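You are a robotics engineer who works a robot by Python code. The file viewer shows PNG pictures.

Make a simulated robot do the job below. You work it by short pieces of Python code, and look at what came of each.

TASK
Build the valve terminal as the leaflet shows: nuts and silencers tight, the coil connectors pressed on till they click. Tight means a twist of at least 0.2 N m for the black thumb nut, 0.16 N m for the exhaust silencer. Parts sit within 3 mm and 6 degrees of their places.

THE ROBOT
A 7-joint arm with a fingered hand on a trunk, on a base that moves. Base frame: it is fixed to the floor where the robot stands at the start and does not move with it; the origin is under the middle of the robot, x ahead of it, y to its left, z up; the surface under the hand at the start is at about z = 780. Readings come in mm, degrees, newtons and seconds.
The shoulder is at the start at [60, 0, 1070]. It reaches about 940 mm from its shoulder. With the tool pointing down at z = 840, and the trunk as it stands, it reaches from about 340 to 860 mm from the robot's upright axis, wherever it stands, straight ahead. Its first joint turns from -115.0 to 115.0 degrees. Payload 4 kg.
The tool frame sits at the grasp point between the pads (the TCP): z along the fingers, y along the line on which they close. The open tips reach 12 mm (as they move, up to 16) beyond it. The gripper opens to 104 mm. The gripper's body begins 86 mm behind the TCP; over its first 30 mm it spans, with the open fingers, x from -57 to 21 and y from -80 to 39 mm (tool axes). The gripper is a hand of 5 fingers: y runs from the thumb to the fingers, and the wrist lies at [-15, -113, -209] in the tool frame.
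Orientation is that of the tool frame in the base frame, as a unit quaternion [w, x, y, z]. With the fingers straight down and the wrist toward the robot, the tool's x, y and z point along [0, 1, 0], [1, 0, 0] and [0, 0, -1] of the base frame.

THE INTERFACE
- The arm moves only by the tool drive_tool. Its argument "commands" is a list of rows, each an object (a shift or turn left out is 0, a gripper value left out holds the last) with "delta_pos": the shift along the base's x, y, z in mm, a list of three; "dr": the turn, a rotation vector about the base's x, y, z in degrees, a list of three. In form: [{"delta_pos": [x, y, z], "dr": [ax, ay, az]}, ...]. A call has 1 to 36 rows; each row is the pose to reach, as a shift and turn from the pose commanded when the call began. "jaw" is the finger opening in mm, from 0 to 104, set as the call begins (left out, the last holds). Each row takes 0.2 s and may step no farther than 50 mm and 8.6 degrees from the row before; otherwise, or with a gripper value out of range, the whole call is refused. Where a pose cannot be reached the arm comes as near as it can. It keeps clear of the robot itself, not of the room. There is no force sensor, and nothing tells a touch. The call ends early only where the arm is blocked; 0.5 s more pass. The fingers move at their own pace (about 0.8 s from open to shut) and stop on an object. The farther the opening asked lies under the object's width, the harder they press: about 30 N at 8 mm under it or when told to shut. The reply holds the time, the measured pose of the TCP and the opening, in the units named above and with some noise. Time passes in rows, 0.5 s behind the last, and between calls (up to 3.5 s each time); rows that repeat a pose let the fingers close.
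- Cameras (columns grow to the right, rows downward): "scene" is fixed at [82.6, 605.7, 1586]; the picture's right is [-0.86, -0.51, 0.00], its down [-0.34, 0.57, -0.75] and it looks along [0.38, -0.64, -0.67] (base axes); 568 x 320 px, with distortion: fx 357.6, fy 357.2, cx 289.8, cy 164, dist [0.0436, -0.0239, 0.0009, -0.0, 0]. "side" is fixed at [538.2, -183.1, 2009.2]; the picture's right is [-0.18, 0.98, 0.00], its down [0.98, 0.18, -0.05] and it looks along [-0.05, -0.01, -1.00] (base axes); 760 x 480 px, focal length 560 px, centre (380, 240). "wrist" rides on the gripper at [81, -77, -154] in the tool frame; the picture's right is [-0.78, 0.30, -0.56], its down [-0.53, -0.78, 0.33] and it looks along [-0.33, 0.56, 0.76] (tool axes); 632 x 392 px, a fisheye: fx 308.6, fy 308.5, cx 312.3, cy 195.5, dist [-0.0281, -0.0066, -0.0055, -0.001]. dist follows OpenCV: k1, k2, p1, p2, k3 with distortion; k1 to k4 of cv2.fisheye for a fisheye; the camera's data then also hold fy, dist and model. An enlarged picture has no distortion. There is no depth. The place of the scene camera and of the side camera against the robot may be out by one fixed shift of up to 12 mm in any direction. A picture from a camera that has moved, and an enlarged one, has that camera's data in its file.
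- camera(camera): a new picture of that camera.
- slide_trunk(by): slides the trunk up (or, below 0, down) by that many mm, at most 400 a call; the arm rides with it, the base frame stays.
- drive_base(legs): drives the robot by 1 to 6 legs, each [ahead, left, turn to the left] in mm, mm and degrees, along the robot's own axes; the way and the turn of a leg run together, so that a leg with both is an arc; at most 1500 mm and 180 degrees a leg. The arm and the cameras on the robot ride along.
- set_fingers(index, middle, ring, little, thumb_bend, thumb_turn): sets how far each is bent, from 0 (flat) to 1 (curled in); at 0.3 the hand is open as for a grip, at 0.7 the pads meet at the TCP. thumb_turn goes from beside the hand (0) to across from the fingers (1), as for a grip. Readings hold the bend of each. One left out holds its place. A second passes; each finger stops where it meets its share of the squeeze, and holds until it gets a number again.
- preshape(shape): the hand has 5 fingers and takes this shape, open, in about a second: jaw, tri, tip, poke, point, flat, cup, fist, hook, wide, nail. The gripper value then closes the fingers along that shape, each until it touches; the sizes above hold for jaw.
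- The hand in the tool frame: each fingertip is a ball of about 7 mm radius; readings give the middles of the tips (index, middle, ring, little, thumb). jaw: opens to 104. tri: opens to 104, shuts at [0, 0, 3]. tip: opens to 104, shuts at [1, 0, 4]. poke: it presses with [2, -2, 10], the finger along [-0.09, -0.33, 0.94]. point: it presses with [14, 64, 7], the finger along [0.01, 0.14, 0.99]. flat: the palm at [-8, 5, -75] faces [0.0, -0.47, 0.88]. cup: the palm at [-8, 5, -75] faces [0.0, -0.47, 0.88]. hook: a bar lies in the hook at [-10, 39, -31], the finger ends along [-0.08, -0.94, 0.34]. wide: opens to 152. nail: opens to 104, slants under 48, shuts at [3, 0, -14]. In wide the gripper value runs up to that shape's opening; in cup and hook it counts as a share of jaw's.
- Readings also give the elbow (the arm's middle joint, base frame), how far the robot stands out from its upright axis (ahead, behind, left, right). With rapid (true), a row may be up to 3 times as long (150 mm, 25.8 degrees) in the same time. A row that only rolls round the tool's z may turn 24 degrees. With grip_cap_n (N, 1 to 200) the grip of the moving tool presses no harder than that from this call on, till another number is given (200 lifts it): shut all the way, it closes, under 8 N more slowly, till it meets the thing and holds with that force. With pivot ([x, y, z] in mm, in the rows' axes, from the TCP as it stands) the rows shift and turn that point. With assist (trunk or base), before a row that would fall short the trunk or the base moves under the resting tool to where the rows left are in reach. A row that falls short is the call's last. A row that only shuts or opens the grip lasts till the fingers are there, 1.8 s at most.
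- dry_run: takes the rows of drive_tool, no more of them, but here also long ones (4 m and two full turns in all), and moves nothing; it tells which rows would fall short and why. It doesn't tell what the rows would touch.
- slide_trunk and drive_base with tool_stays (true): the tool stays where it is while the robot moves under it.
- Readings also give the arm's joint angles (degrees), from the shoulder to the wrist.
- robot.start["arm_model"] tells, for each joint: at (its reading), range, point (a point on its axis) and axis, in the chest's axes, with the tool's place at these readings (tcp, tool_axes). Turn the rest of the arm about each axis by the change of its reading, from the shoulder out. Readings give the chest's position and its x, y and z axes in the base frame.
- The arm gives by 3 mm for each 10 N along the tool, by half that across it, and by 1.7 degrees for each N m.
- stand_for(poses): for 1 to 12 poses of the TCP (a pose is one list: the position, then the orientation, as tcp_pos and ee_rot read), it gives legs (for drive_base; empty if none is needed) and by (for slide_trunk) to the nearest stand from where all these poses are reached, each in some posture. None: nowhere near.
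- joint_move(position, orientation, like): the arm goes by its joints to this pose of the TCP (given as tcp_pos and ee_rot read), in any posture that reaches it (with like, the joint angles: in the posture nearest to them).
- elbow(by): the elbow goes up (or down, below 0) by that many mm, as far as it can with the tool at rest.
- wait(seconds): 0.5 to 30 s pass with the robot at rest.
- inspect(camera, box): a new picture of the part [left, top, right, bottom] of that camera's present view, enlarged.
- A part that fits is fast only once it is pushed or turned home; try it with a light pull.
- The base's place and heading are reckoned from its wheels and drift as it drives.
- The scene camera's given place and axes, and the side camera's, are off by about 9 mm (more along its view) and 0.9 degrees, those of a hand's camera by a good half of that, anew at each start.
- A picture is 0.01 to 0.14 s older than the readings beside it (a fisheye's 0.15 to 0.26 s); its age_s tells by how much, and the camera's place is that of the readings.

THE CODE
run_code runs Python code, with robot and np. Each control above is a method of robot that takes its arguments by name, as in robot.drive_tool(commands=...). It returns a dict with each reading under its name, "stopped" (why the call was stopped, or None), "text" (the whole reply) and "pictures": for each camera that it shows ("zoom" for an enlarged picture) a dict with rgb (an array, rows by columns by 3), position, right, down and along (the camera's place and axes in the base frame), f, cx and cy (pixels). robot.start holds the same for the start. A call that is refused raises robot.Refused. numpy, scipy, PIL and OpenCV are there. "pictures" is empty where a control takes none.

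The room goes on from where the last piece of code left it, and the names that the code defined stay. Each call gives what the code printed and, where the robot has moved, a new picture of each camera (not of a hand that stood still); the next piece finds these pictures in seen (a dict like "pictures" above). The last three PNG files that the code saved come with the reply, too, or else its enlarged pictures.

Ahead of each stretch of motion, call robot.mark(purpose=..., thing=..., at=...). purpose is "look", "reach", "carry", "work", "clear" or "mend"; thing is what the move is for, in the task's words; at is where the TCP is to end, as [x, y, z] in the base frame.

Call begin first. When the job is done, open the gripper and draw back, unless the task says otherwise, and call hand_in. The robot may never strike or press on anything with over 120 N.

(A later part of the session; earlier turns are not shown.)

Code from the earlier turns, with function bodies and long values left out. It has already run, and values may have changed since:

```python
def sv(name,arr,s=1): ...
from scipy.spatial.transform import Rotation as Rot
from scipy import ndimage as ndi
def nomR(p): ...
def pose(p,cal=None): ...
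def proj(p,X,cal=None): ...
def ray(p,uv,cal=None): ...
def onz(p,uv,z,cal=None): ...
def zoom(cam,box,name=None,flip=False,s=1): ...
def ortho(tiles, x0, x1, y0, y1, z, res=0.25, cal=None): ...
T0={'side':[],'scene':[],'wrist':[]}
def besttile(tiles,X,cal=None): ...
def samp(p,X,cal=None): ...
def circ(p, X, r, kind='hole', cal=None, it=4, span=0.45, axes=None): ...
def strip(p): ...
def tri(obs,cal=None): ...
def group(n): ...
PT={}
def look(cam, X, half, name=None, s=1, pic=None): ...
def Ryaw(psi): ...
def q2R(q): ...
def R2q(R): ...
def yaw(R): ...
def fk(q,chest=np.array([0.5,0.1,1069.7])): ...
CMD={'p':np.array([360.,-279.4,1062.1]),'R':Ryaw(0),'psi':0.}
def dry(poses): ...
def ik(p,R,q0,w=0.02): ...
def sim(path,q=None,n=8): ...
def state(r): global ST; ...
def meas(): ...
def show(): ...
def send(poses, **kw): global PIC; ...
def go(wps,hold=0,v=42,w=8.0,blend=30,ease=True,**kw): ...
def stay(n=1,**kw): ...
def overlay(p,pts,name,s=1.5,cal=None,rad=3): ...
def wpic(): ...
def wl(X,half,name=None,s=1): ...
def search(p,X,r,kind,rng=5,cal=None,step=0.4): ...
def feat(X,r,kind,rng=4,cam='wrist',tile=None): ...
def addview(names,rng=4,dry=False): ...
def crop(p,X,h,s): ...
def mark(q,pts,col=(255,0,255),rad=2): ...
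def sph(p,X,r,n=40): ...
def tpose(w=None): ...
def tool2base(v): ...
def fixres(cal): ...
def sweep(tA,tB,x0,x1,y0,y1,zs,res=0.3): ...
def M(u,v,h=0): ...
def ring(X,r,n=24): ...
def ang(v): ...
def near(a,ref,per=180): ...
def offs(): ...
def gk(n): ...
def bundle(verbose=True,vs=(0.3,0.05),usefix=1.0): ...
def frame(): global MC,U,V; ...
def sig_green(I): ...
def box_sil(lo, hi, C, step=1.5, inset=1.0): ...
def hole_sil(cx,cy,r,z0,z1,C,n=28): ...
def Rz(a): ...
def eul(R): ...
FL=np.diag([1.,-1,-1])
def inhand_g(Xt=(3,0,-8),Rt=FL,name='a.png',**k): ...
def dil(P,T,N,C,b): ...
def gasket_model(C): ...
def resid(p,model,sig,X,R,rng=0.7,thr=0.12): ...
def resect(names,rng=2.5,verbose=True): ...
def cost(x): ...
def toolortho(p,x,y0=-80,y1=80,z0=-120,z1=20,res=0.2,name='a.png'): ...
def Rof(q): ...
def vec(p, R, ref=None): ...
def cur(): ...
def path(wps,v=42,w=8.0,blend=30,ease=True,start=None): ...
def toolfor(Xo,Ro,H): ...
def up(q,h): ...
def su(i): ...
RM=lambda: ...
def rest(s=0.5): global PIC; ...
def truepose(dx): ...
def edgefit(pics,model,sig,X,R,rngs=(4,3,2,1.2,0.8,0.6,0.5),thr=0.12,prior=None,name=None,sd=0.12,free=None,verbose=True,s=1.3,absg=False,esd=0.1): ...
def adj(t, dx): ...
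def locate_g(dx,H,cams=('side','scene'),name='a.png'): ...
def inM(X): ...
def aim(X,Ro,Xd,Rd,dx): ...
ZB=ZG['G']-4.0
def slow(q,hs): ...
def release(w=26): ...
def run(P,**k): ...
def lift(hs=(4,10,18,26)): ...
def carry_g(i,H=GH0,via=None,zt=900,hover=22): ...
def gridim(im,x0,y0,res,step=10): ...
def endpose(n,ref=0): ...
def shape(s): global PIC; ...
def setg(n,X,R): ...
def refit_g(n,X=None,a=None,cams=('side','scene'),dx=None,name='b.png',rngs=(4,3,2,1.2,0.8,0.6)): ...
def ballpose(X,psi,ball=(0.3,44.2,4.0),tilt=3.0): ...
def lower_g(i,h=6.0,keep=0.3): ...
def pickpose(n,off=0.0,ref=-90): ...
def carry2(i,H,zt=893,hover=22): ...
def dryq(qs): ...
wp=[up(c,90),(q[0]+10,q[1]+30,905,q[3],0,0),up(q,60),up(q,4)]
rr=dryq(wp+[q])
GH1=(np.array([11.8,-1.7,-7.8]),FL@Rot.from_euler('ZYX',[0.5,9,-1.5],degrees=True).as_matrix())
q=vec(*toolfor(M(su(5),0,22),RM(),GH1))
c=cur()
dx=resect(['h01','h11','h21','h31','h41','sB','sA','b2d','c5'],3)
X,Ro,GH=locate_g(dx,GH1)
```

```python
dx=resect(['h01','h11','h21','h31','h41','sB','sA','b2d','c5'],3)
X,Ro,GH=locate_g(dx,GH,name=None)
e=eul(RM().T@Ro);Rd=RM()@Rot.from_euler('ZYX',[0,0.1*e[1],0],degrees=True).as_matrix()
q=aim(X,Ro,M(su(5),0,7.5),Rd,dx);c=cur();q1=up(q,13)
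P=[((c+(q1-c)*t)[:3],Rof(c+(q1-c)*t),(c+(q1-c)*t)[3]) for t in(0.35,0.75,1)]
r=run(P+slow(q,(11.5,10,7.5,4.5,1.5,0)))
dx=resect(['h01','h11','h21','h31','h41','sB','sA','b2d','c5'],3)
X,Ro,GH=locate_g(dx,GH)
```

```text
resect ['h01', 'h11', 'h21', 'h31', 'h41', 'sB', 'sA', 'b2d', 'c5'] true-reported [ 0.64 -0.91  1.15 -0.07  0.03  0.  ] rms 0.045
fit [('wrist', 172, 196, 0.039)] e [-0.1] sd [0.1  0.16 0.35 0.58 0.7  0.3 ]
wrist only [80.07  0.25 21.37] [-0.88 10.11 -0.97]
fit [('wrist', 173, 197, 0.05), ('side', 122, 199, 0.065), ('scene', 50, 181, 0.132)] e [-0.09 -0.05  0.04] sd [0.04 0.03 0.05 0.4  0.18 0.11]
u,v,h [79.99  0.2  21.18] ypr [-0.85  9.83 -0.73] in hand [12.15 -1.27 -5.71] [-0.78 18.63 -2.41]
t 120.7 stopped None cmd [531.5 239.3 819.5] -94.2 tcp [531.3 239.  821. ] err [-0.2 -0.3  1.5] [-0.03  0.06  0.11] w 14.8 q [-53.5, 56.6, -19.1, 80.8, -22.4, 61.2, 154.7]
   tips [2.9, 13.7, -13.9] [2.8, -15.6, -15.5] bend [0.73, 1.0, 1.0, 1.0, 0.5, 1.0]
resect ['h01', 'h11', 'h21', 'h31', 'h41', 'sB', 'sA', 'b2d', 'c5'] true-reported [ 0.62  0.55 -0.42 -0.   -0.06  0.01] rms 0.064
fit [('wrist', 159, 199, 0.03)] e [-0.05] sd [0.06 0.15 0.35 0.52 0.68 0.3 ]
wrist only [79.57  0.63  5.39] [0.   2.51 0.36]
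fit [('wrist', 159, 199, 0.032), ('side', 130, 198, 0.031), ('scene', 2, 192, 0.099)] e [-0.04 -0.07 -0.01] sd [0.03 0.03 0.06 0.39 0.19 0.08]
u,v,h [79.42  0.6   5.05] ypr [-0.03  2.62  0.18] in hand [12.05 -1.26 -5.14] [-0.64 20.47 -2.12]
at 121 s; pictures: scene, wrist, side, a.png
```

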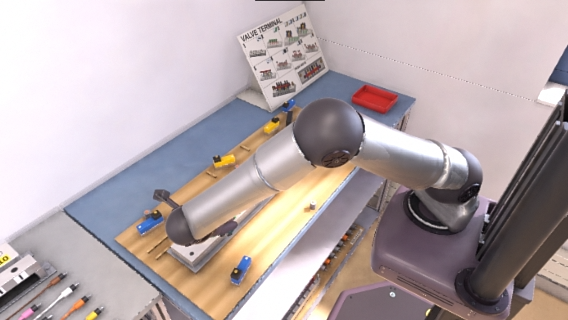

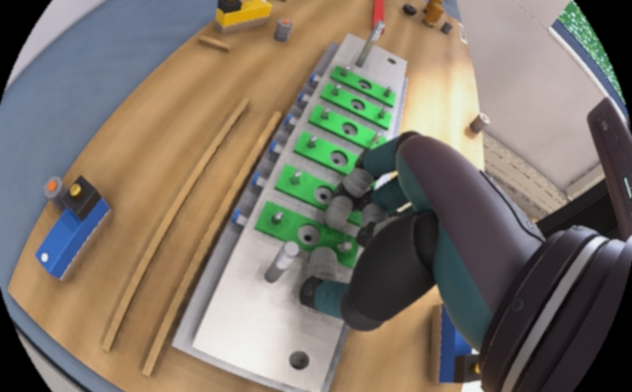

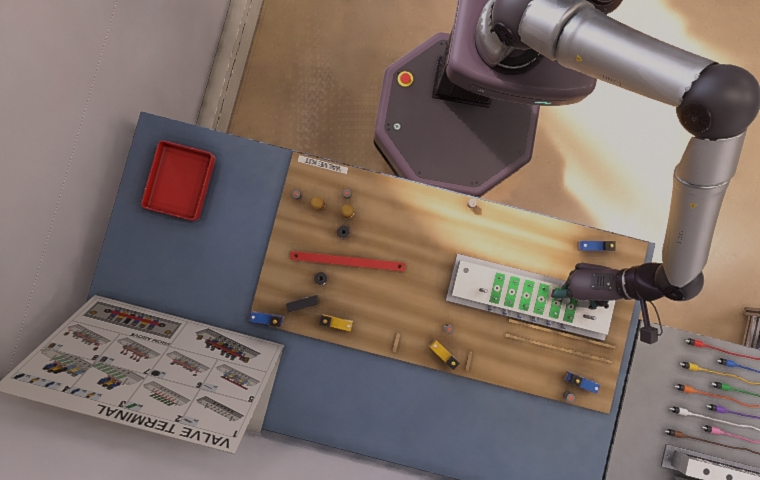

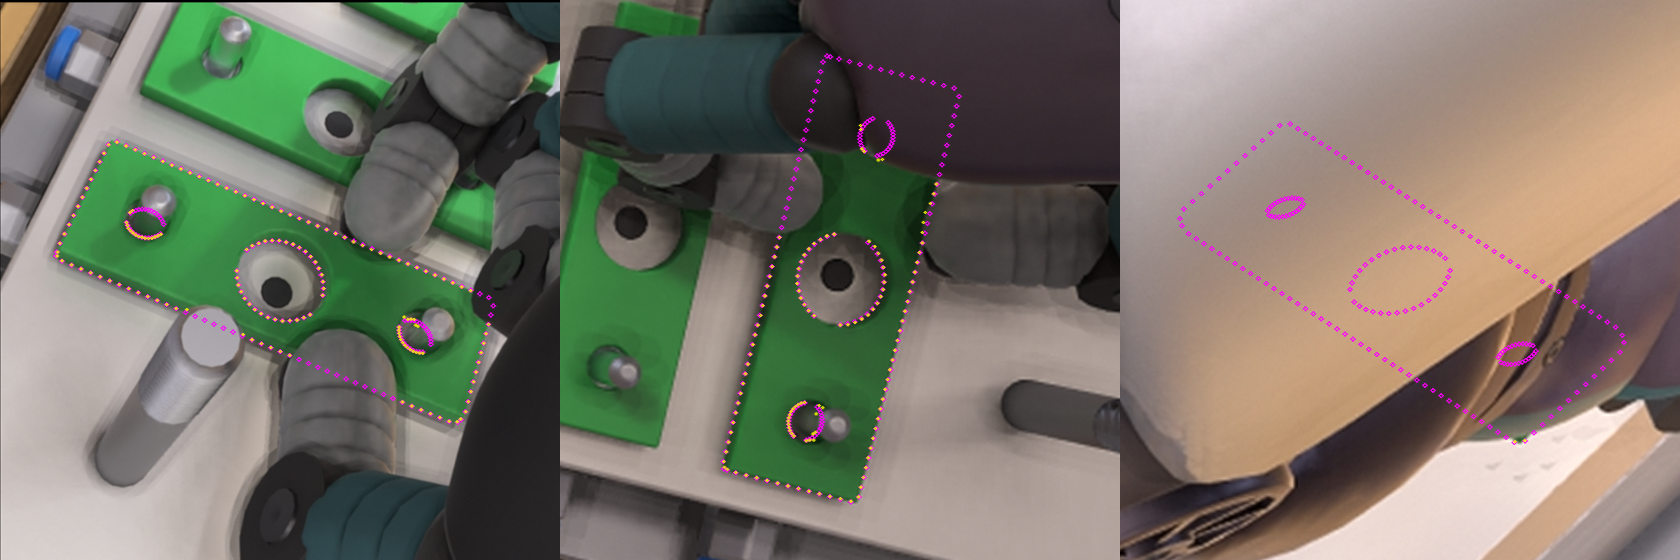

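```python
VD=dict(L=32.,W=10.,H=30.,Hb=10.,c0=-32.,c1=-12.,cw=10.,Hc=44.,px=-22.,pr=4.,Hp=52.,dx=26.,b=0.15)
def occl(P,C,boxes,eps=0.25):
    o=np.zeros(len(P),bool);d=C-P
    for lo,hi in boxes:
        lo=np.array(lo)+eps;hi=np.array(hi)-eps
        with np.errstate(divide='ignore',invalid='ignore'):
            t0=(lo-P)/d;t1=(hi-P)/d
        tn=np.minimum(t0,t1).max(1);tf=np.maximum(t0,t1).min(1);o|=(tn<tf)&(tf>0)&(tn<1)
    return o
def box_edges(lo,hi,C,step=1.5,inset=1.2,inner=True,b=0.0,skip_bottom=False):
    lo=np.array(lo,float);hi=np.array(hi,float);P=[];N=[];T=[]
    for ax in range(3):
        a,b_=[k for k in range(3) if k!=ax]
        for sa in(-1,1):
            for sb in(-1,1):
                pa=hi[a] if sa>0 else lo[a];pb=hi[b_] if sb>0 else lo[b_]
                va=(C[a]-pa)*sa>0;vb=(C[b_]-pb)*sb>0
                if not(va or vb) or (va and vb and not inner): continue
                if skip_bottom and b_==2 and sb<0: continue
                L=hi[ax]-lo[ax];n=max(int((L-2*inset)/step),1)+1
                for t in np.linspace(lo[ax]+inset,hi[ax]-inset,n):
                    p=np.zeros(3);p[ax]=t;p[a]=pa-sa*b;p[b_]=pb-sb*b;tt=np.zeros(3);tt[ax]=1;nn=np.zeros(3);nn[a]=sa;nn[b_]=sb*1.01
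                    P.append(p);T.append(tt);N.append(nn)
    return P,T,N
def circ_edges(cx,cy,z,r,n=20):
    t=np.linspace(0,2*np.pi,n,endpoint=False);d=np.stack([np.cos(t),np.sin(t),0*t],1)
    return list(np.array([cx,cy,z])+r*d),list(np.stack([-d[:,1],d[:,0],0*t],1)),list(d)
def valve_model(C,blank=False):
    d=VD;B=[([-d['L'],-d['W'],0],[d['L'],d['W'],d['H']])]
    P,T,N=box_edges(*B[0],C,inner=False,b=d['b'])
    if not blank:
        B.append(([d['c0'],-d['cw'],d['H']],[d['c1'],d['cw'],d['Hc']]))
        a,b,c=box_edges(*B[1],C,inner=False,b=d['b']);P+=a;T+=b;N+=c
        a,b,c=circ_edges(d['dx'],0,d['H']+0.9,2.95);P+=a;T+=b;N+=c
        for ax,s,e in((0,1,d['L']),(0,-1,d['L']),(1,1,d['W']),(1,-1,d['W'])):
            if C[ax]*s>e+0.25*abs(C[2]):
                h=d['W'] if ax==0 else d['L']
                for t in np.arange(-h+1.2,h-1,1.5):
                    p=np.zeros(3);p[ax]=s*e;p[1-ax]=t;p[2]=d['Hb'];tt=np.zeros(3);tt[1-ax]=1;P.append(p);T.append(tt);N.append(np.array([0,0,-1.]))
    P,T,N=np.array(P),np.array(T),np.array(N)
    k=~occl(P,C,B+([] if blank else [([d['px']-3.5,-3.5,d['Hc']],[d['px']+3.5,3.5,d['Hp']])]),0.4)
    return P[k],T[k],N[k]
def sig_rgb(I): return I.astype(np.float32)/255.
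VP={}
init={'y1':(PT['y1d'],89),'y2':(PT['y2d'],-123),'b2':(PT['b2d'],78),'b3':(PT['b3d'],-81)}
ims=[]
for n,(d,a) in init.items():
    X=d-Rz(a)@[26,0,0];X[2]=ZB;VP[n]=(X,Rz(a))
for n in('y1','y2'):
    X,R=VP[n];row=[]
    for cam,h in(('side',125),('scene',95),('wrist',150)):
        t=besttile(T0[cam],X+[0,0,22]);c=crop(t,X+[0,0,22],h,250/h)
        P=valve_model((pose(t)[0]-X)@R)[0];row.append(mark(c,list(X+P@R.T)+[X+R@p for p in ring([-22,0,52],3)],rad=1))
    ims.append(np.hstack(row))
sv('a.png',np.vstack(ims))
```

```text
at 121 s; pictures: a.png
```

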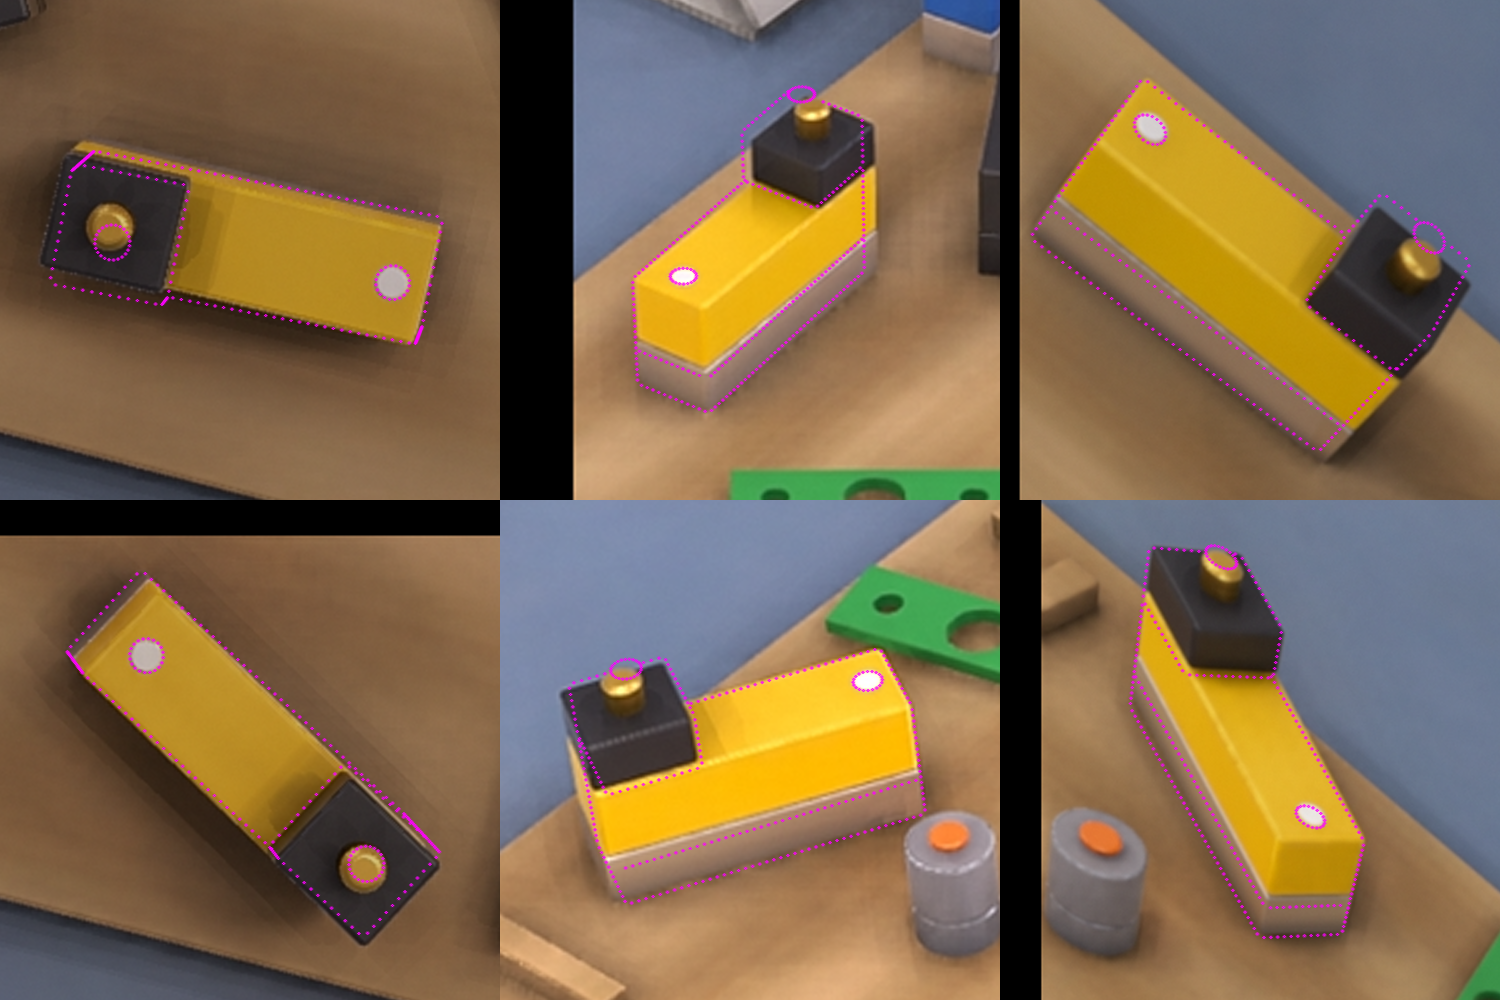

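```python
VD.update(L=33.,Hb=12.,c0=-33.,c1=-11.,Hc=43.,px=-22.,Hp=50.,dx=27.)
def gradmap(p):
    if '_g' not in p:
        I=ndi.gaussian_filter(p['rgb'].astype(np.float32)/255,(1,1,0));p['_g']=np.concatenate([np.gradient(I,axis=1),np.gradient(I,axis=0)],-1)
    return p['_g']
def escore(p,model,X,R):
    C=pose(p)[0];P,T,N=model((C-X)@R);Pw=X+P@R.T;uv=proj(p,Pw);t=proj(p,Pw+0.1*T@R.T)-uv;t/=np.linalg.norm(t,axis=1)[:,None]+1e-9
    G=gradmap(p);g=np.stack([ndi.map_coordinates(G[...,k],[uv[:,1]-.5,uv[:,0]-.5],order=1) for k in range(6)],1)
    return np.mean(np.sqrt(np.linalg.norm(g[:,:3]*-t[:,1:2]+g[:,3:]*t[:,0:1],axis=1)))
VT={}
for n,(d,a) in init.items():
    X=d-Rz(a)@[27,0,0];X[2]=ZB
    VT[n]=[besttile(T0[c],X+[0,0,22]) for c in(('side','scene','wrist') if n[0]=='y' else('side','scene'))]
    VP[n]=edgefit(VT[n],valve_model,sig_rgb,X,Rz(a),free=[1,1,0,0,0,1],thr=0.05,verbose=False,rngs=(3,2,1.2,0.8))
for it in range(2):
    for k in('L','W','H','Hb','c0','c1','cw','Hc','dx'):
        v0=VD[k];sc=[];vs=v0+np.arange(-1.2,1.21,0.1)
        for v in vs: VD[k]=v;sc.append(sum(escore(t,valve_model,*VP[n]) for n in VP for t in VT[n]))
        VD[k]=float(vs[np.argmax(ndi.gaussian_filter1d(sc,1))])
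    for n in VP: VP[n]=edgefit(VT[n],valve_model,sig_rgb,*VP[n],free=[1,1,0,0,0,1],thr=0.05,verbose=it==1,rngs=(1.2,0.8),name='a.png' if n=='y2' else None)
print({k:round(v,2) for k,v in VD.items()})
VP['b1']=edgefit([besttile(T0[c],[677,-402,810]) for c in('side','scene')],valve_model,sig_rgb,[677,-401,ZB],Rz(-89),free=[1,1,0,0,0,1],thr=0.05,name='b.png',rngs=(5,4,3,2,1.2,0.8))
blank_model=lambda C:valve_model(C,True)
VP['k']=edgefit([besttile(T0[c],[630,-314,800]) for c in('side','scene','wrist')],blank_model,sig_rgb,[630,-314,ZB],Rz(115),free=[1,1,0,0,0,1],thr=0.05,name='c.png',rngs=(5,4,3,2,1.2,0.8))
for n in VP: print(n,VP[n][0].round(2),eul(VP[n][1]))
```

```text
fit [('side', 203, 206, 0.169), ('scene', 255, 255, 0.239), ('wrist', 242, 246, 0.129)] e [ 0.02 -0.13  0.15] sd [0.03 0.03 0.07]
fit [('side', 204, 207, 0.136), ('scene', 256, 256, 0.281), ('wrist', 258, 258, 0.283)] e [ 0.09 -0.03 -0.22] sd [0.03 0.03 0.07]
fit [('side', 226, 228, 0.123), ('scene', 210, 245, 0.224)] e [-0.02  0.03] sd [0.04 0.04 0.08]
fit [('side', 215, 219, 0.095), ('scene', 242, 269, 0.106)] e [ 0.05 -0.1 ] sd [0.03 0.04 0.07]
{'L': 32.9, 'W': 9.9, 'H': 30.3, 'Hb': 13.4, 'c0': -32.9, 'c1': -11.3, 'cw': 9.9, 'Hc': 42.0, 'px': -22.0, 'pr': 4.0, 'Hp': 50.0, 'dx': 27.0, 'b': 0.15}
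fit [('side', 104, 217, 0.246), ('scene', 139, 257, 0.624)] e [-0.13  0.05] sd [0.06 0.12 0.19]
fit [('side', 142, 148, 0.114), ('scene', 148, 148, 0.319), ('wrist', 148, 148, 0.096)] e [-0.09 -0.19 -0.17] sd [0.03 0.05 0.07]
y1 [ 658.38 -240.11  786.13] [86.45  0.    0.  ]
y2 [685.39  -4.69 786.13] [-124.37    0.      0.  ]
b2 [694.26 294.1  786.13] [77.46  0.    0.  ]
b3 [403.6  279.01 786.13] [-81.54   0.     0.  ]
b1 [ 675.79 -402.89  786.13] [-87.78   0.     0.  ]
k [ 630.89 -317.37  786.13] [115.1   0.    0. ]
at 121 s; pictures: a.png, b.png, c.png
```

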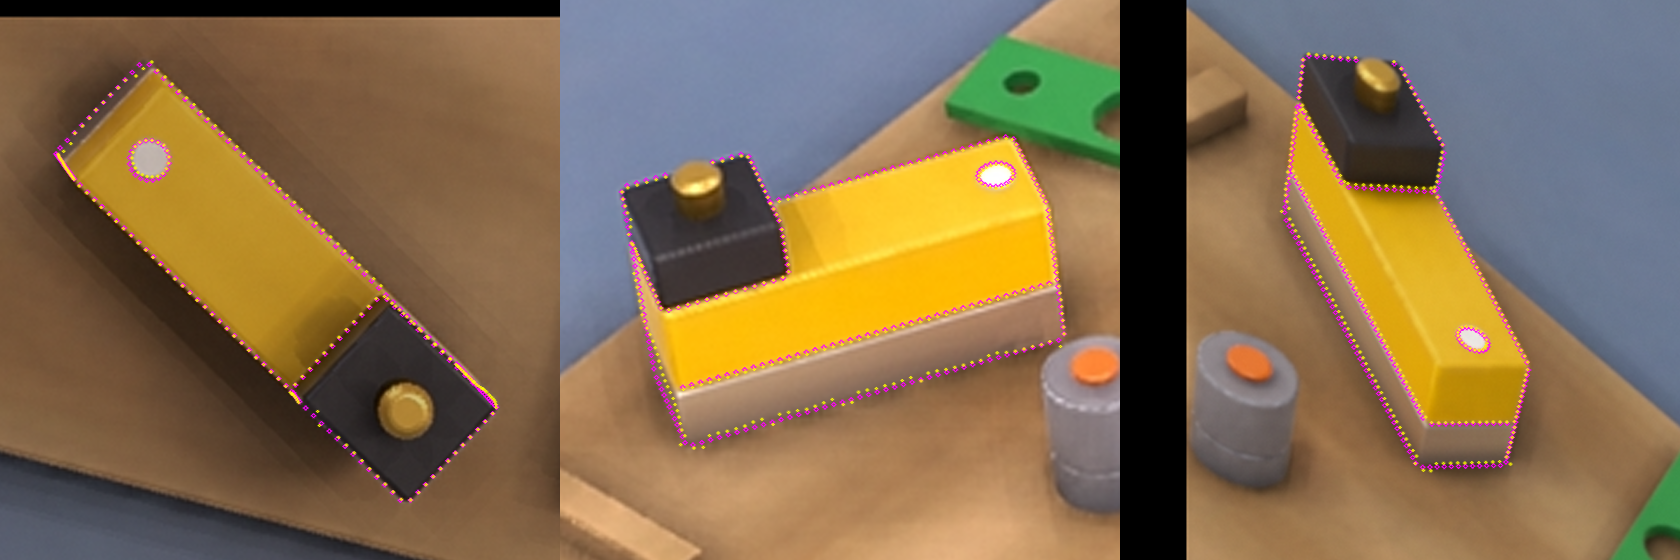

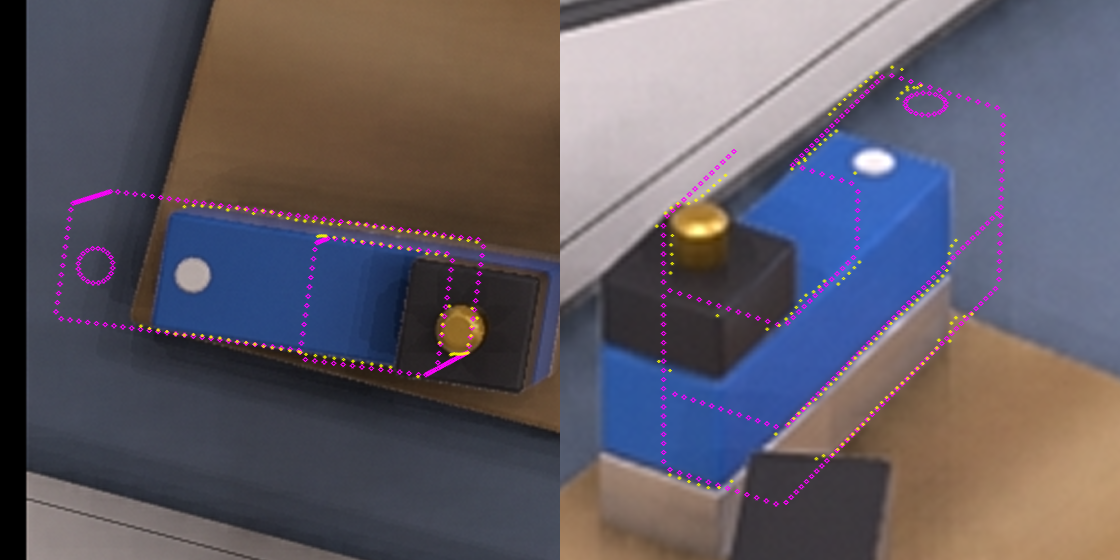

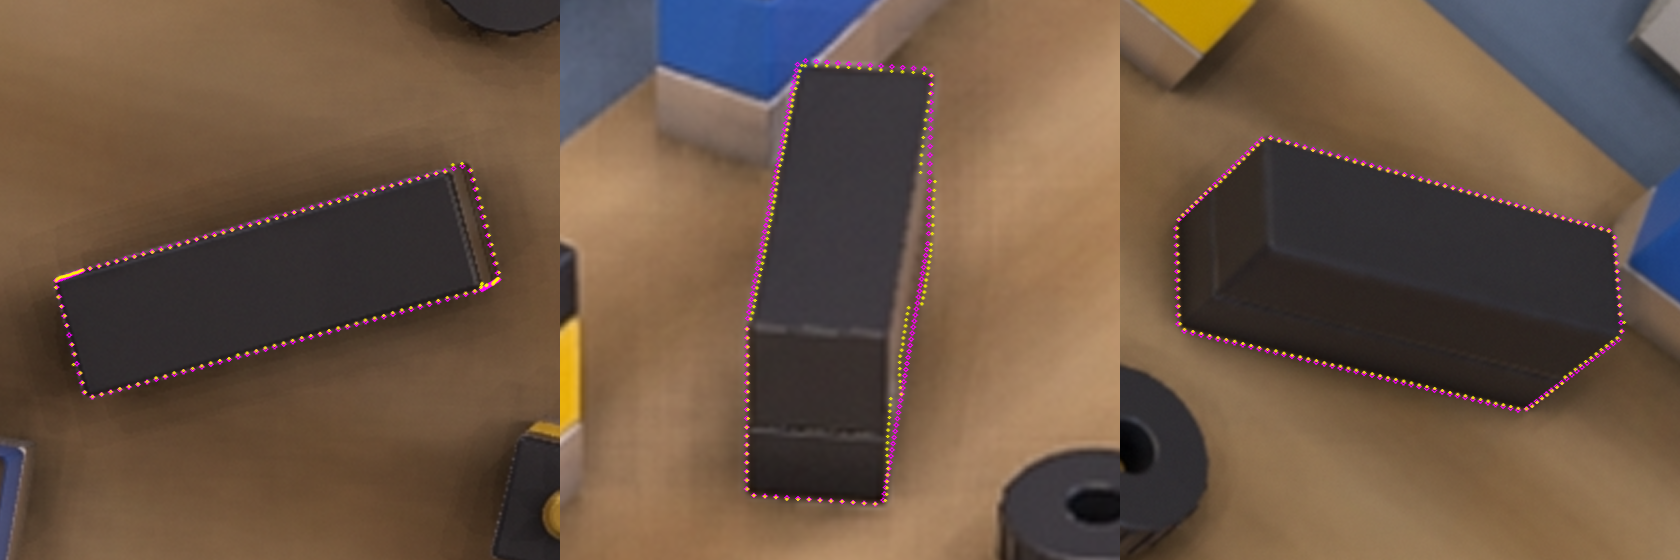

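```python
VP['b1']=edgefit([besttile(T0[c],[677,-387,810]) for c in('side','scene')],valve_model,sig_rgb,[675.5,-387,ZB],Rz(-88),free=[1,1,0,0,0,1],thr=0.05,name='b.png',rngs=(3,2,1.2,0.8));print(VP['b1'][0],eul(VP['b1'][1]))
GZ=24.0
def vpose(n,ref=None):
    X,R=VP[n];a=ang(R[:,0]);psi=a if ref is None else near(a,ref,180)
    t=X-Ryaw(psi)@[0.4,-0.5,0];return np.array([t[0],t[1],ZB+GZ+3.5,psi,0,0])
q=vpose('b3');c=cur()
robot.mark(purpose='clear',thing='green gasket',at=[float(v) for v in up(cur(),80)[:3]])
release(25)
robot.mark(purpose='reach',thing='blue valve',at=[float(v) for v in q[:3]])
r=run(path([up(c,85),up(q,85),up(q,55)],blend=35))
shape('tip')
c_=look('side',M(0,0,4),75,'a.png',1.6)
```

```text
fit [('side', 216, 217, 0.141), ('scene', 246, 258, 0.261)] e [ 0.02 -0.08] sd [0.03 0.05 0.08]
[ 675.35442949 -386.32864487  786.13367701] [-88.95   0.     0.  ]
t 122.0 stopped None cmd [531.5 239.3 819.5] -94.2 tcp [530.8 239.4 821.1] err [-0.7  0.1  1.6] [-0.1   0.18 -0.13] w 24.3 q [-53.5, 56.6, -19.1, 80.8, -22.4, 61.2, 154.6]
   tips [2.3, 18.0, -13.7] [2.6, -20.5, -14.6] bend [0.72, 1.0, 1.0, 1.0, 0.5, 1.0]
t 124.3 stopped None cmd [403.3 278.5 868.6] -81.5 tcp [402.8 280.3 869.8] err [-0.5  1.8  1.2] [-0.23 -0.02  0.03] w 25.3 q [-59.4, 44.6, -11.4, 89.5, -20.1, 73.2, 141.4]
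   tips [2.9, 20.0, -12.8] [2.3, -22.1, -15.2] bend [0.71, 0.93, 0.95, 0.96, 0.5, 1.0]
t 125.2 stopped None cmd [403.3 278.5 868.6] -81.5 tcp [403.  280.2 869.8] err [-0.3  1.7  1.2] [-0.11 -0.01  0.03] w 93.5 q [-59.4, 44.6, -11.5, 89.5, -20.1, 73.2, 141.4]
   tips [-0.1, 58.1, 1.8] [0.9, -56.6, 2.2] bend [0.31, 0.93, 0.95, 0.96, 0.34, 0.97]
[[-0.1, 58.1, 1.8], [-7.5, -2.5, -47.9], [-25.3, -6.6, -55.1], [-36.5, -7.3, -62.1], [0.9, -56.6, 2.2]]
at 125 s; pictures: scene, wrist, side, b.png, a.png
```

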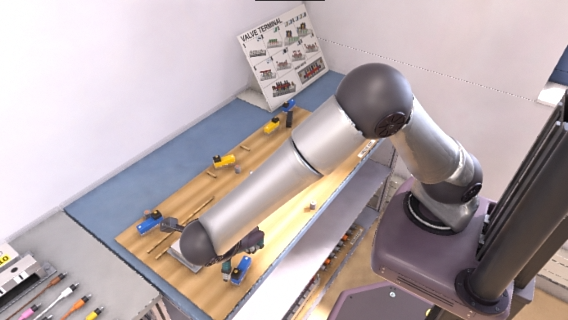

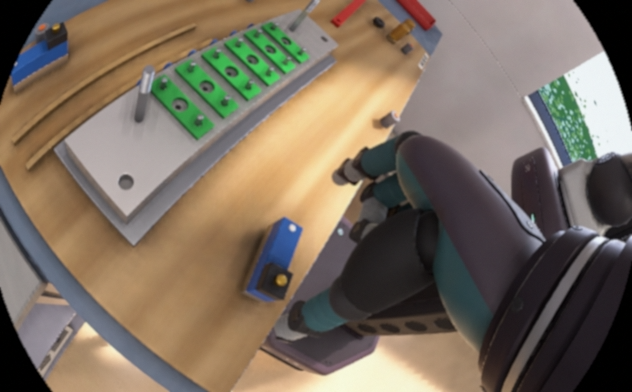

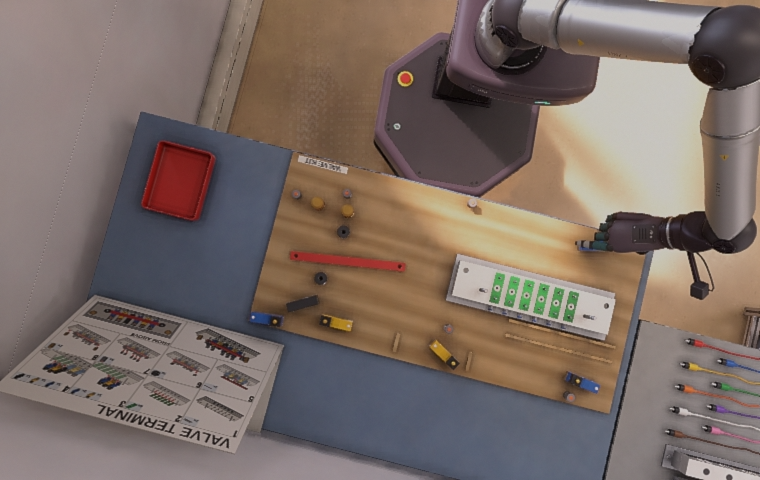

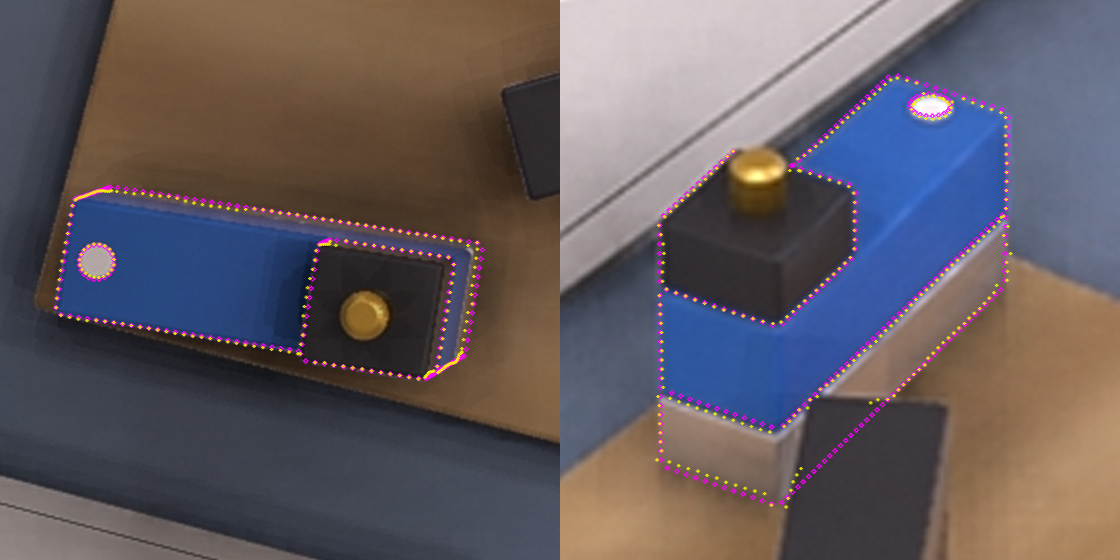

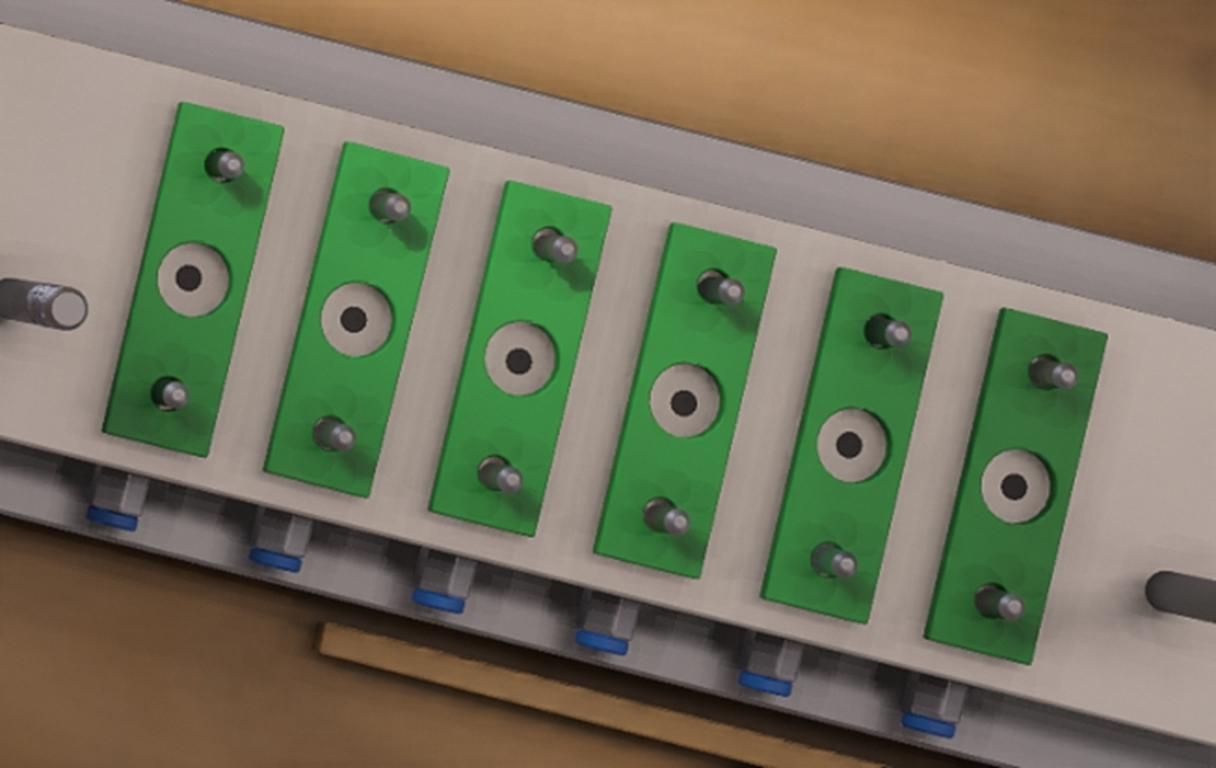

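```python
dx=resect(['h01','h11','h21','h31','h41','h51','sB','b3d','c3','b2d'],3);OFF=truepose(dx)[0]-CMD['p'];print('off',OFF,eul(truepose(dx)[1]@CMD['R'].T))
for i in range(6):
    X=M(su(i),0,4);ps=[adj(wl(X,42),dx),look('side',X,42)]
    Xg,Rg=edgefit(ps,gasket_model,sig_green,X,RM(),verbose=False,rngs=(1.5,1,0.7));print(i,inM(Xg).round(2),eul(RM().T@Rg))
def refit_v(n,dx,cams=('side',),name='a.png'):
    X,R=VP[n];m=blank_model if n=='k' else valve_model
    ps=[adj(wl(X+[0,0,20],45),dx)]+VT.get(n,[])
    VP[n]=edgefit(ps,m,sig_rgb,X,R,free=[1,1,0,0,0,1],thr=0.05,rngs=(2,1.2,0.8,0.6),name=name);print(n,(VP[n][0]-X).round(2),eul(VP[n][1]),eul(R))
    return ps[0]
tb3=refit_v('b3',dx)
q=vpose('b3');q[:3]-=OFF
r=run(path([up(q,30),q],v=22,blend=10),jaw=80)
r=stay(3,jaw=0,grip_cap_n=18)
b=wl(tool2base([0,0,5]),55,'b.png',1.3)
```

```text
resect ['h01', 'h11', 'h21', 'h31', 'h41', 'h51', 'sB', 'b3d', 'c3'] true-reported [ 0.03  0.47  0.19 -0.01  0.06  0.08] rms 0.062
off [-0.70432303 -0.08866268  0.01266609] [ 0.01  0.   -0.15]
0 [-79.61  -0.     3.73] [0.26 0.06 0.39]
1 [-48.22  -0.18   3.69] [-0.45  0.02  0.27]
2 [-16.67  -0.68   3.7 ] [-0.02  0.03  0.25]
3 [15.31 -0.56  3.76] [0.02 0.01 0.25]
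4 [47.75 -0.12  3.76] [0.01 0.1  0.18]
5 [79.47 -0.22  3.8 ] [-0.11 -0.    0.27]
fit [('wrist', 255, 258, 0.107), ('side', 215, 219, 0.1), ('scene', 243, 269, 0.123)] e [-0.03  0.06 -0.1 ] sd [0.02 0.03 0.05]
b3 [0.   0.07 0.  ] [-81.54   0.     0.  ] [-81.54   0.     0.  ]
t 127.5 stopped None cmd [404.  278.6 813.6] -81.5 tcp [403.2 279.9 815.6] err [-0.8  1.3  2. ] [-0.23 -0.02 -0.08] w 81.7 q [-59.3, 51.2, -11.4, 89.0, -19.6, 67.6, 143.6]
   tips [-0.2, 46.6, 4.2] [0.1, -47.7, 3.2] bend [0.39, 0.93, 0.95, 0.96, 0.39, 0.99]
t 129.4 stopped None cmd [404.  278.6 813.6] -81.5 tcp [402.9 280.2 815.6] err [-1.1  1.6  2. ] [-0.23 -0.02  0.03] w 60.5 q [-59.3, 51.2, -11.4, 89.0, -19.6, 67.6, 143.6]
   tips [0.4, 36.8, 3.8] [-0.1, -37.9, 3.0] bend [0.47, 0.98, 1.0, 1.0, 0.46, 1.0]
at 129 s; pictures: scene, wrist, side, a.png, b.png
```

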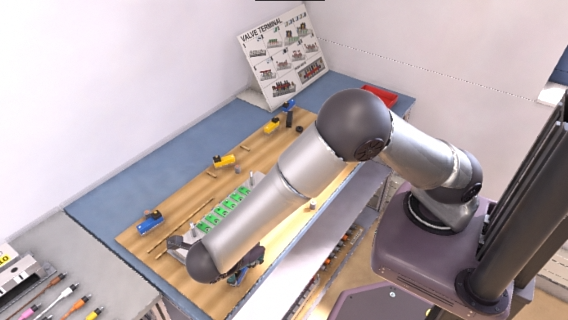

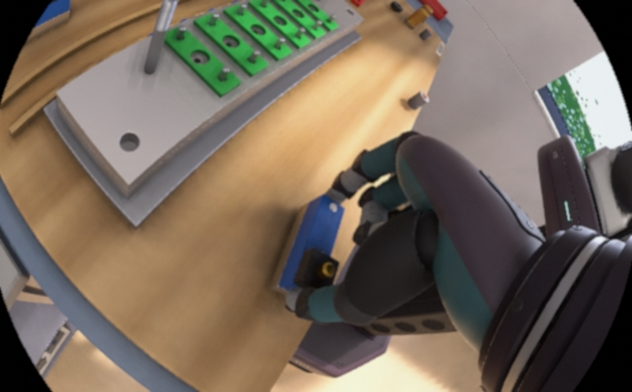

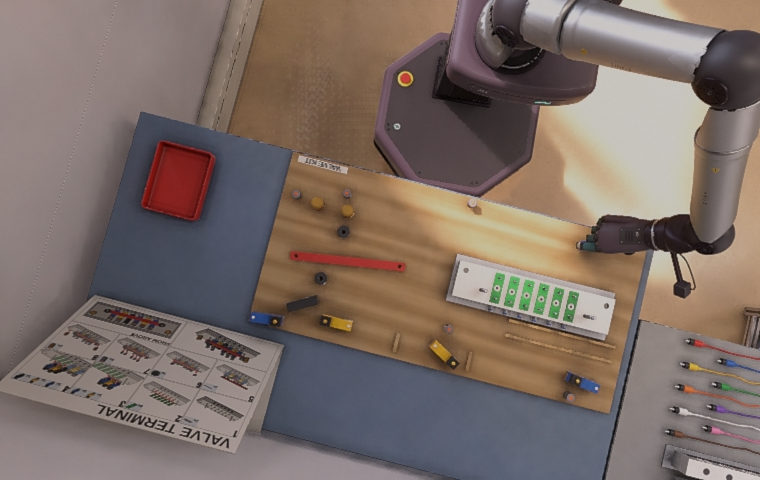

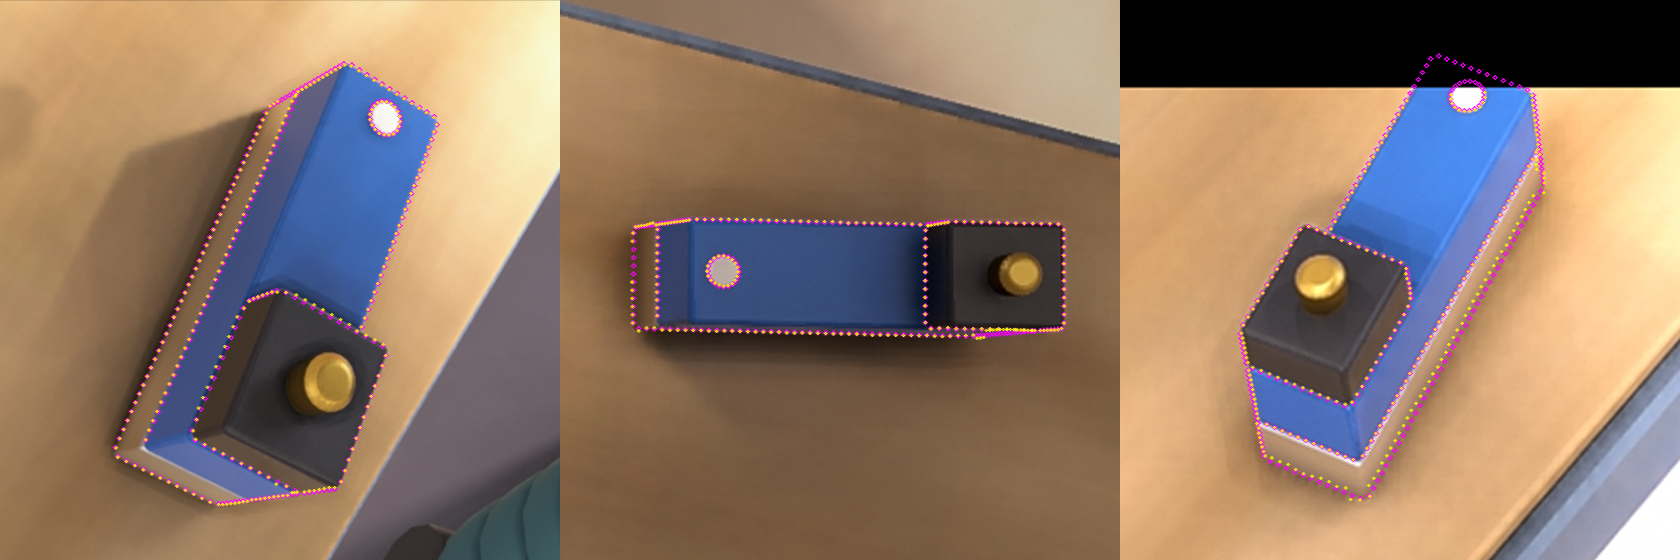

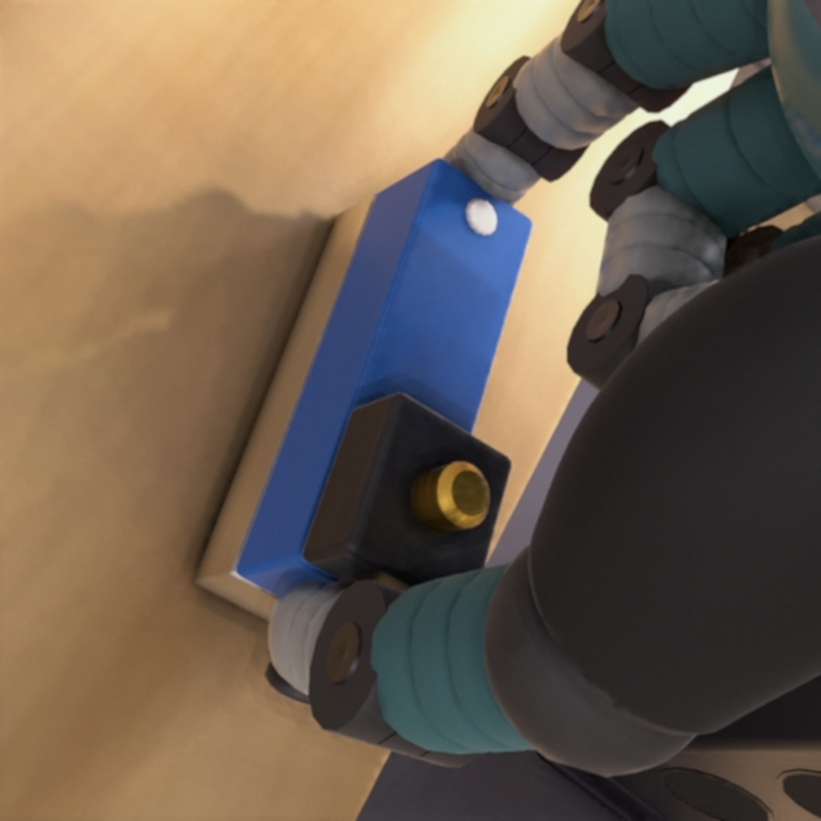

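```python
VH0=(np.array([0.4,-0.5,GZ+3.5]),FL@Rz(-90))
def carry_v(i,H,thing,via=None,zt=885,hover=18.5):
    q=vec(*toolfor(M(su(i),0,hover),RM(),H));c=cur()
    robot.mark(purpose='carry',thing=thing,at=[float(v) for v in q[:3]])
    wp=([(c[0],c[1],zt,c[3],0,0),(q[0],q[1],zt+4,*q[3:])] if via is None else via)+[q]
    Q=path(wp,v=40,blend=30);return run(Q+[Q[-1]])
def locate_v(dx,H,cams=('side','scene'),name='a.png',m=valve_model,rngs=(3,2,1.2,0.8,0.6)):
    p,R=truepose(dx);X=p+R@H[0];Ro=R@H[1];cc=X+Ro@[0,0,22]
    t=adj(wl(cc-dx[:3],48),dx);X,Ro=edgefit([t],m,sig_rgb,X,Ro,thr=0.05,rngs=rngs)
    print('wrist only',inM(X).round(2),eul(RM().T@Ro))
    if cams: X,Ro=edgefit([t]+[look(c,cc,50) for c in cams],m,sig_rgb,X,Ro,thr=0.05,rngs=(1.2,0.8,0.6),name=name)
    H=((X-p)@R,R.T@Ro);print('u,v,h',inM(X).round(2),'ypr',eul(RM().T@Ro),'in hand',H[0].round(2),eul((FL@Rz(-90)).T@H[1]));return X,Ro,H
print(eul(Ryaw(0)@VH0[1]))
r=carry_v(0,VH0,'blue valve')
MF=['h01','h11','h21','h31','h41','h51','sA','sB']
dx=resect(['h21','h31','h41','h51','sB','c4','y2d','c5','b2d'],3)
X,Ro,VH=locate_v(dx,VH0)
```

```text
[0. 0. 0.]
t 133.2 stopped None cmd [529.1  80.  868.4] -4.4 tcp [529.3  81.7 868.1] err [ 0.2  1.7 -0.3] [ 0.16 -0.01 -0.05] w 60.0 q [-43.0, 35.3, -37.4, 117.8, -67.6, -8.1, 92.0]
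   tips [0.4, 36.8, 3.8] [-0.1, -37.9, 3.0] bend [0.47, 1.0, 1.0, 1.0, 0.47, 1.0]
resect ['h21', 'h31', 'h41', 'h51', 'sB'] true-reported [-1.11 -1.07 -0.82  0.1   0.02  0.04] rms 0.025
fit [('wrist', 228, 269, 0.057)] e [-0.02] sd [0.17 0.16 0.29 0.14 0.14 0.09]
wrist only [-78.57  -0.14  18.52] [-0.15  0.89  0.03]
fit [('wrist', 230, 269, 0.054), ('side', 20, 207, 0.494), ('scene', 241, 268, 0.132)] e [ 0.03 -0.04 -0.05] sd [0.1  0.11 0.15 0.13 0.11 0.08]
u,v,h [-78.87   0.15  17.8 ] ypr [-0.07  0.82  0.11] in hand [ 1.1  -0.7  28.33] [-0.11  0.78 -0.  ]
at 133 s; pictures: scene, wrist, side, a.png
```

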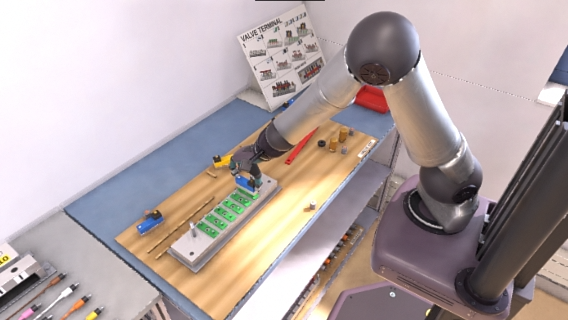

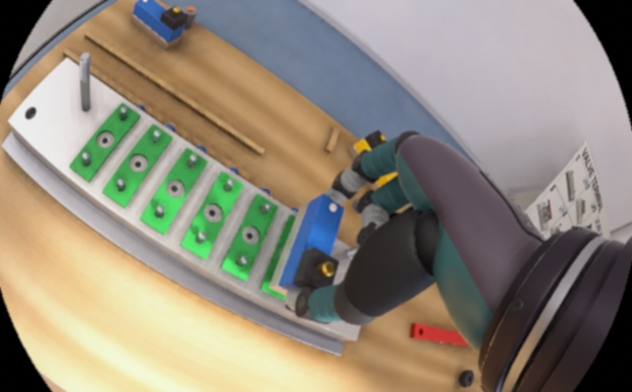

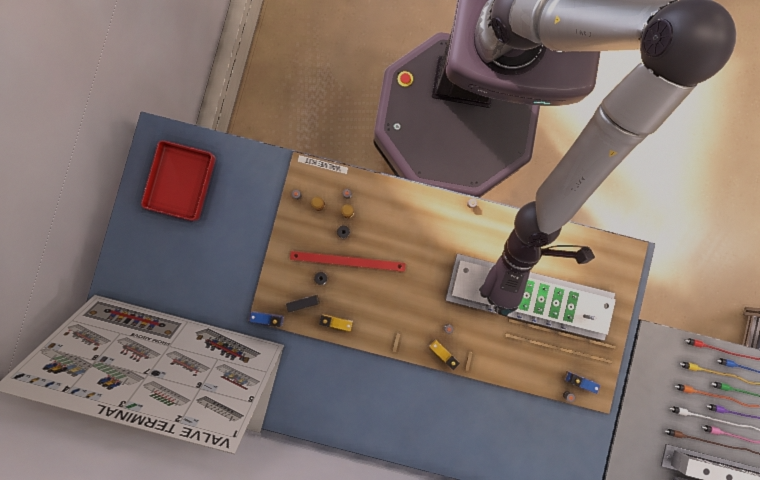

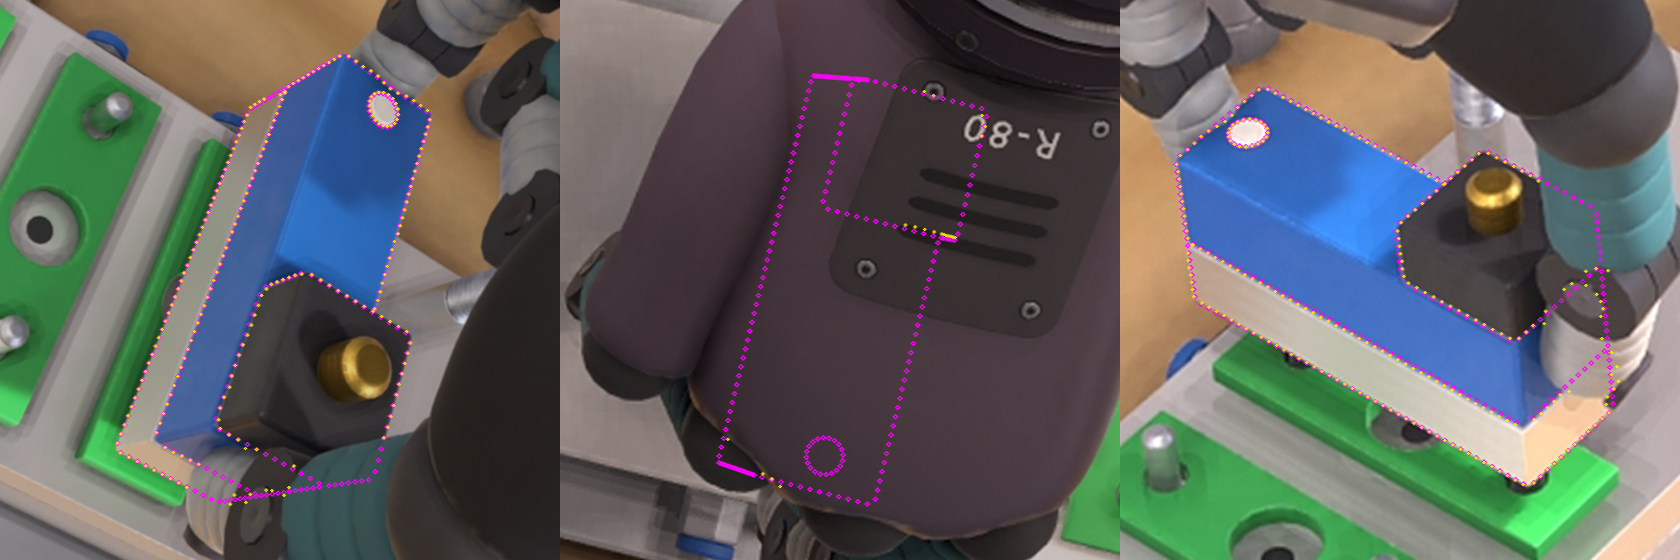

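```python
def lower_v(i,thing,h=3.3):
    q=aim(X,Ro,M(su(i),0,h),RM(),dx);robot.mark(purpose='carry',thing=thing,at=[float(v) for v in q[:3]])
    return run(slow(q,[x-h for x in(17,15.5,14,12,9,6,4.3)]+[0]))
X=M(-78.65,0.0,18.3)
r=lower_v(0,'blue valve')
dx=resect(['h11','h21','h31','h41','h51','sB'],3)
X,Ro,VH=locate_v(dx,VH0,cams=('scene',))
```

```text
t 135.1 stopped None cmd [528.6  78.7 853.4] -4.3 tcp [528.8  80.7 855.3] err [0.2 2.  1.9] [0.07 0.24 0.04] w 59.9 q [-48.9, 41.4, -44.8, 118.3, -60.2, -14.3, 89.2]
   tips [0.4, 36.8, 3.8] [-0.1, -37.9, 3.0] bend [0.47, 1.0, 1.0, 1.0, 0.47, 1.0]
resect ['h11', 'h21', 'h31', 'h41', 'h51', 'sB'] true-reported [-1.31 -0.3  -0.56  0.04  0.    0.02] rms 0.014
fit [('wrist', 232, 269, 0.068)] e [-0.01] sd [0.17 0.16 0.29 0.15 0.14 0.1 ]
wrist only [-79.72  -0.47   3.3 ] [0.   0.32 0.04]
fit [('wrist', 231, 269, 0.078), ('scene', 244, 268, 0.161)] e [-0.08 -0.06] sd [0.15 0.14 0.23 0.13 0.11 0.08]
u,v,h [-79.39  -0.86   4.01] ypr [-0.08  0.46 -0.02] in hand [ 1.71 -1.34 26.94] [-0.17  1.07  0.  ]
at 135 s; pictures: scene, wrist, side, a.png
```

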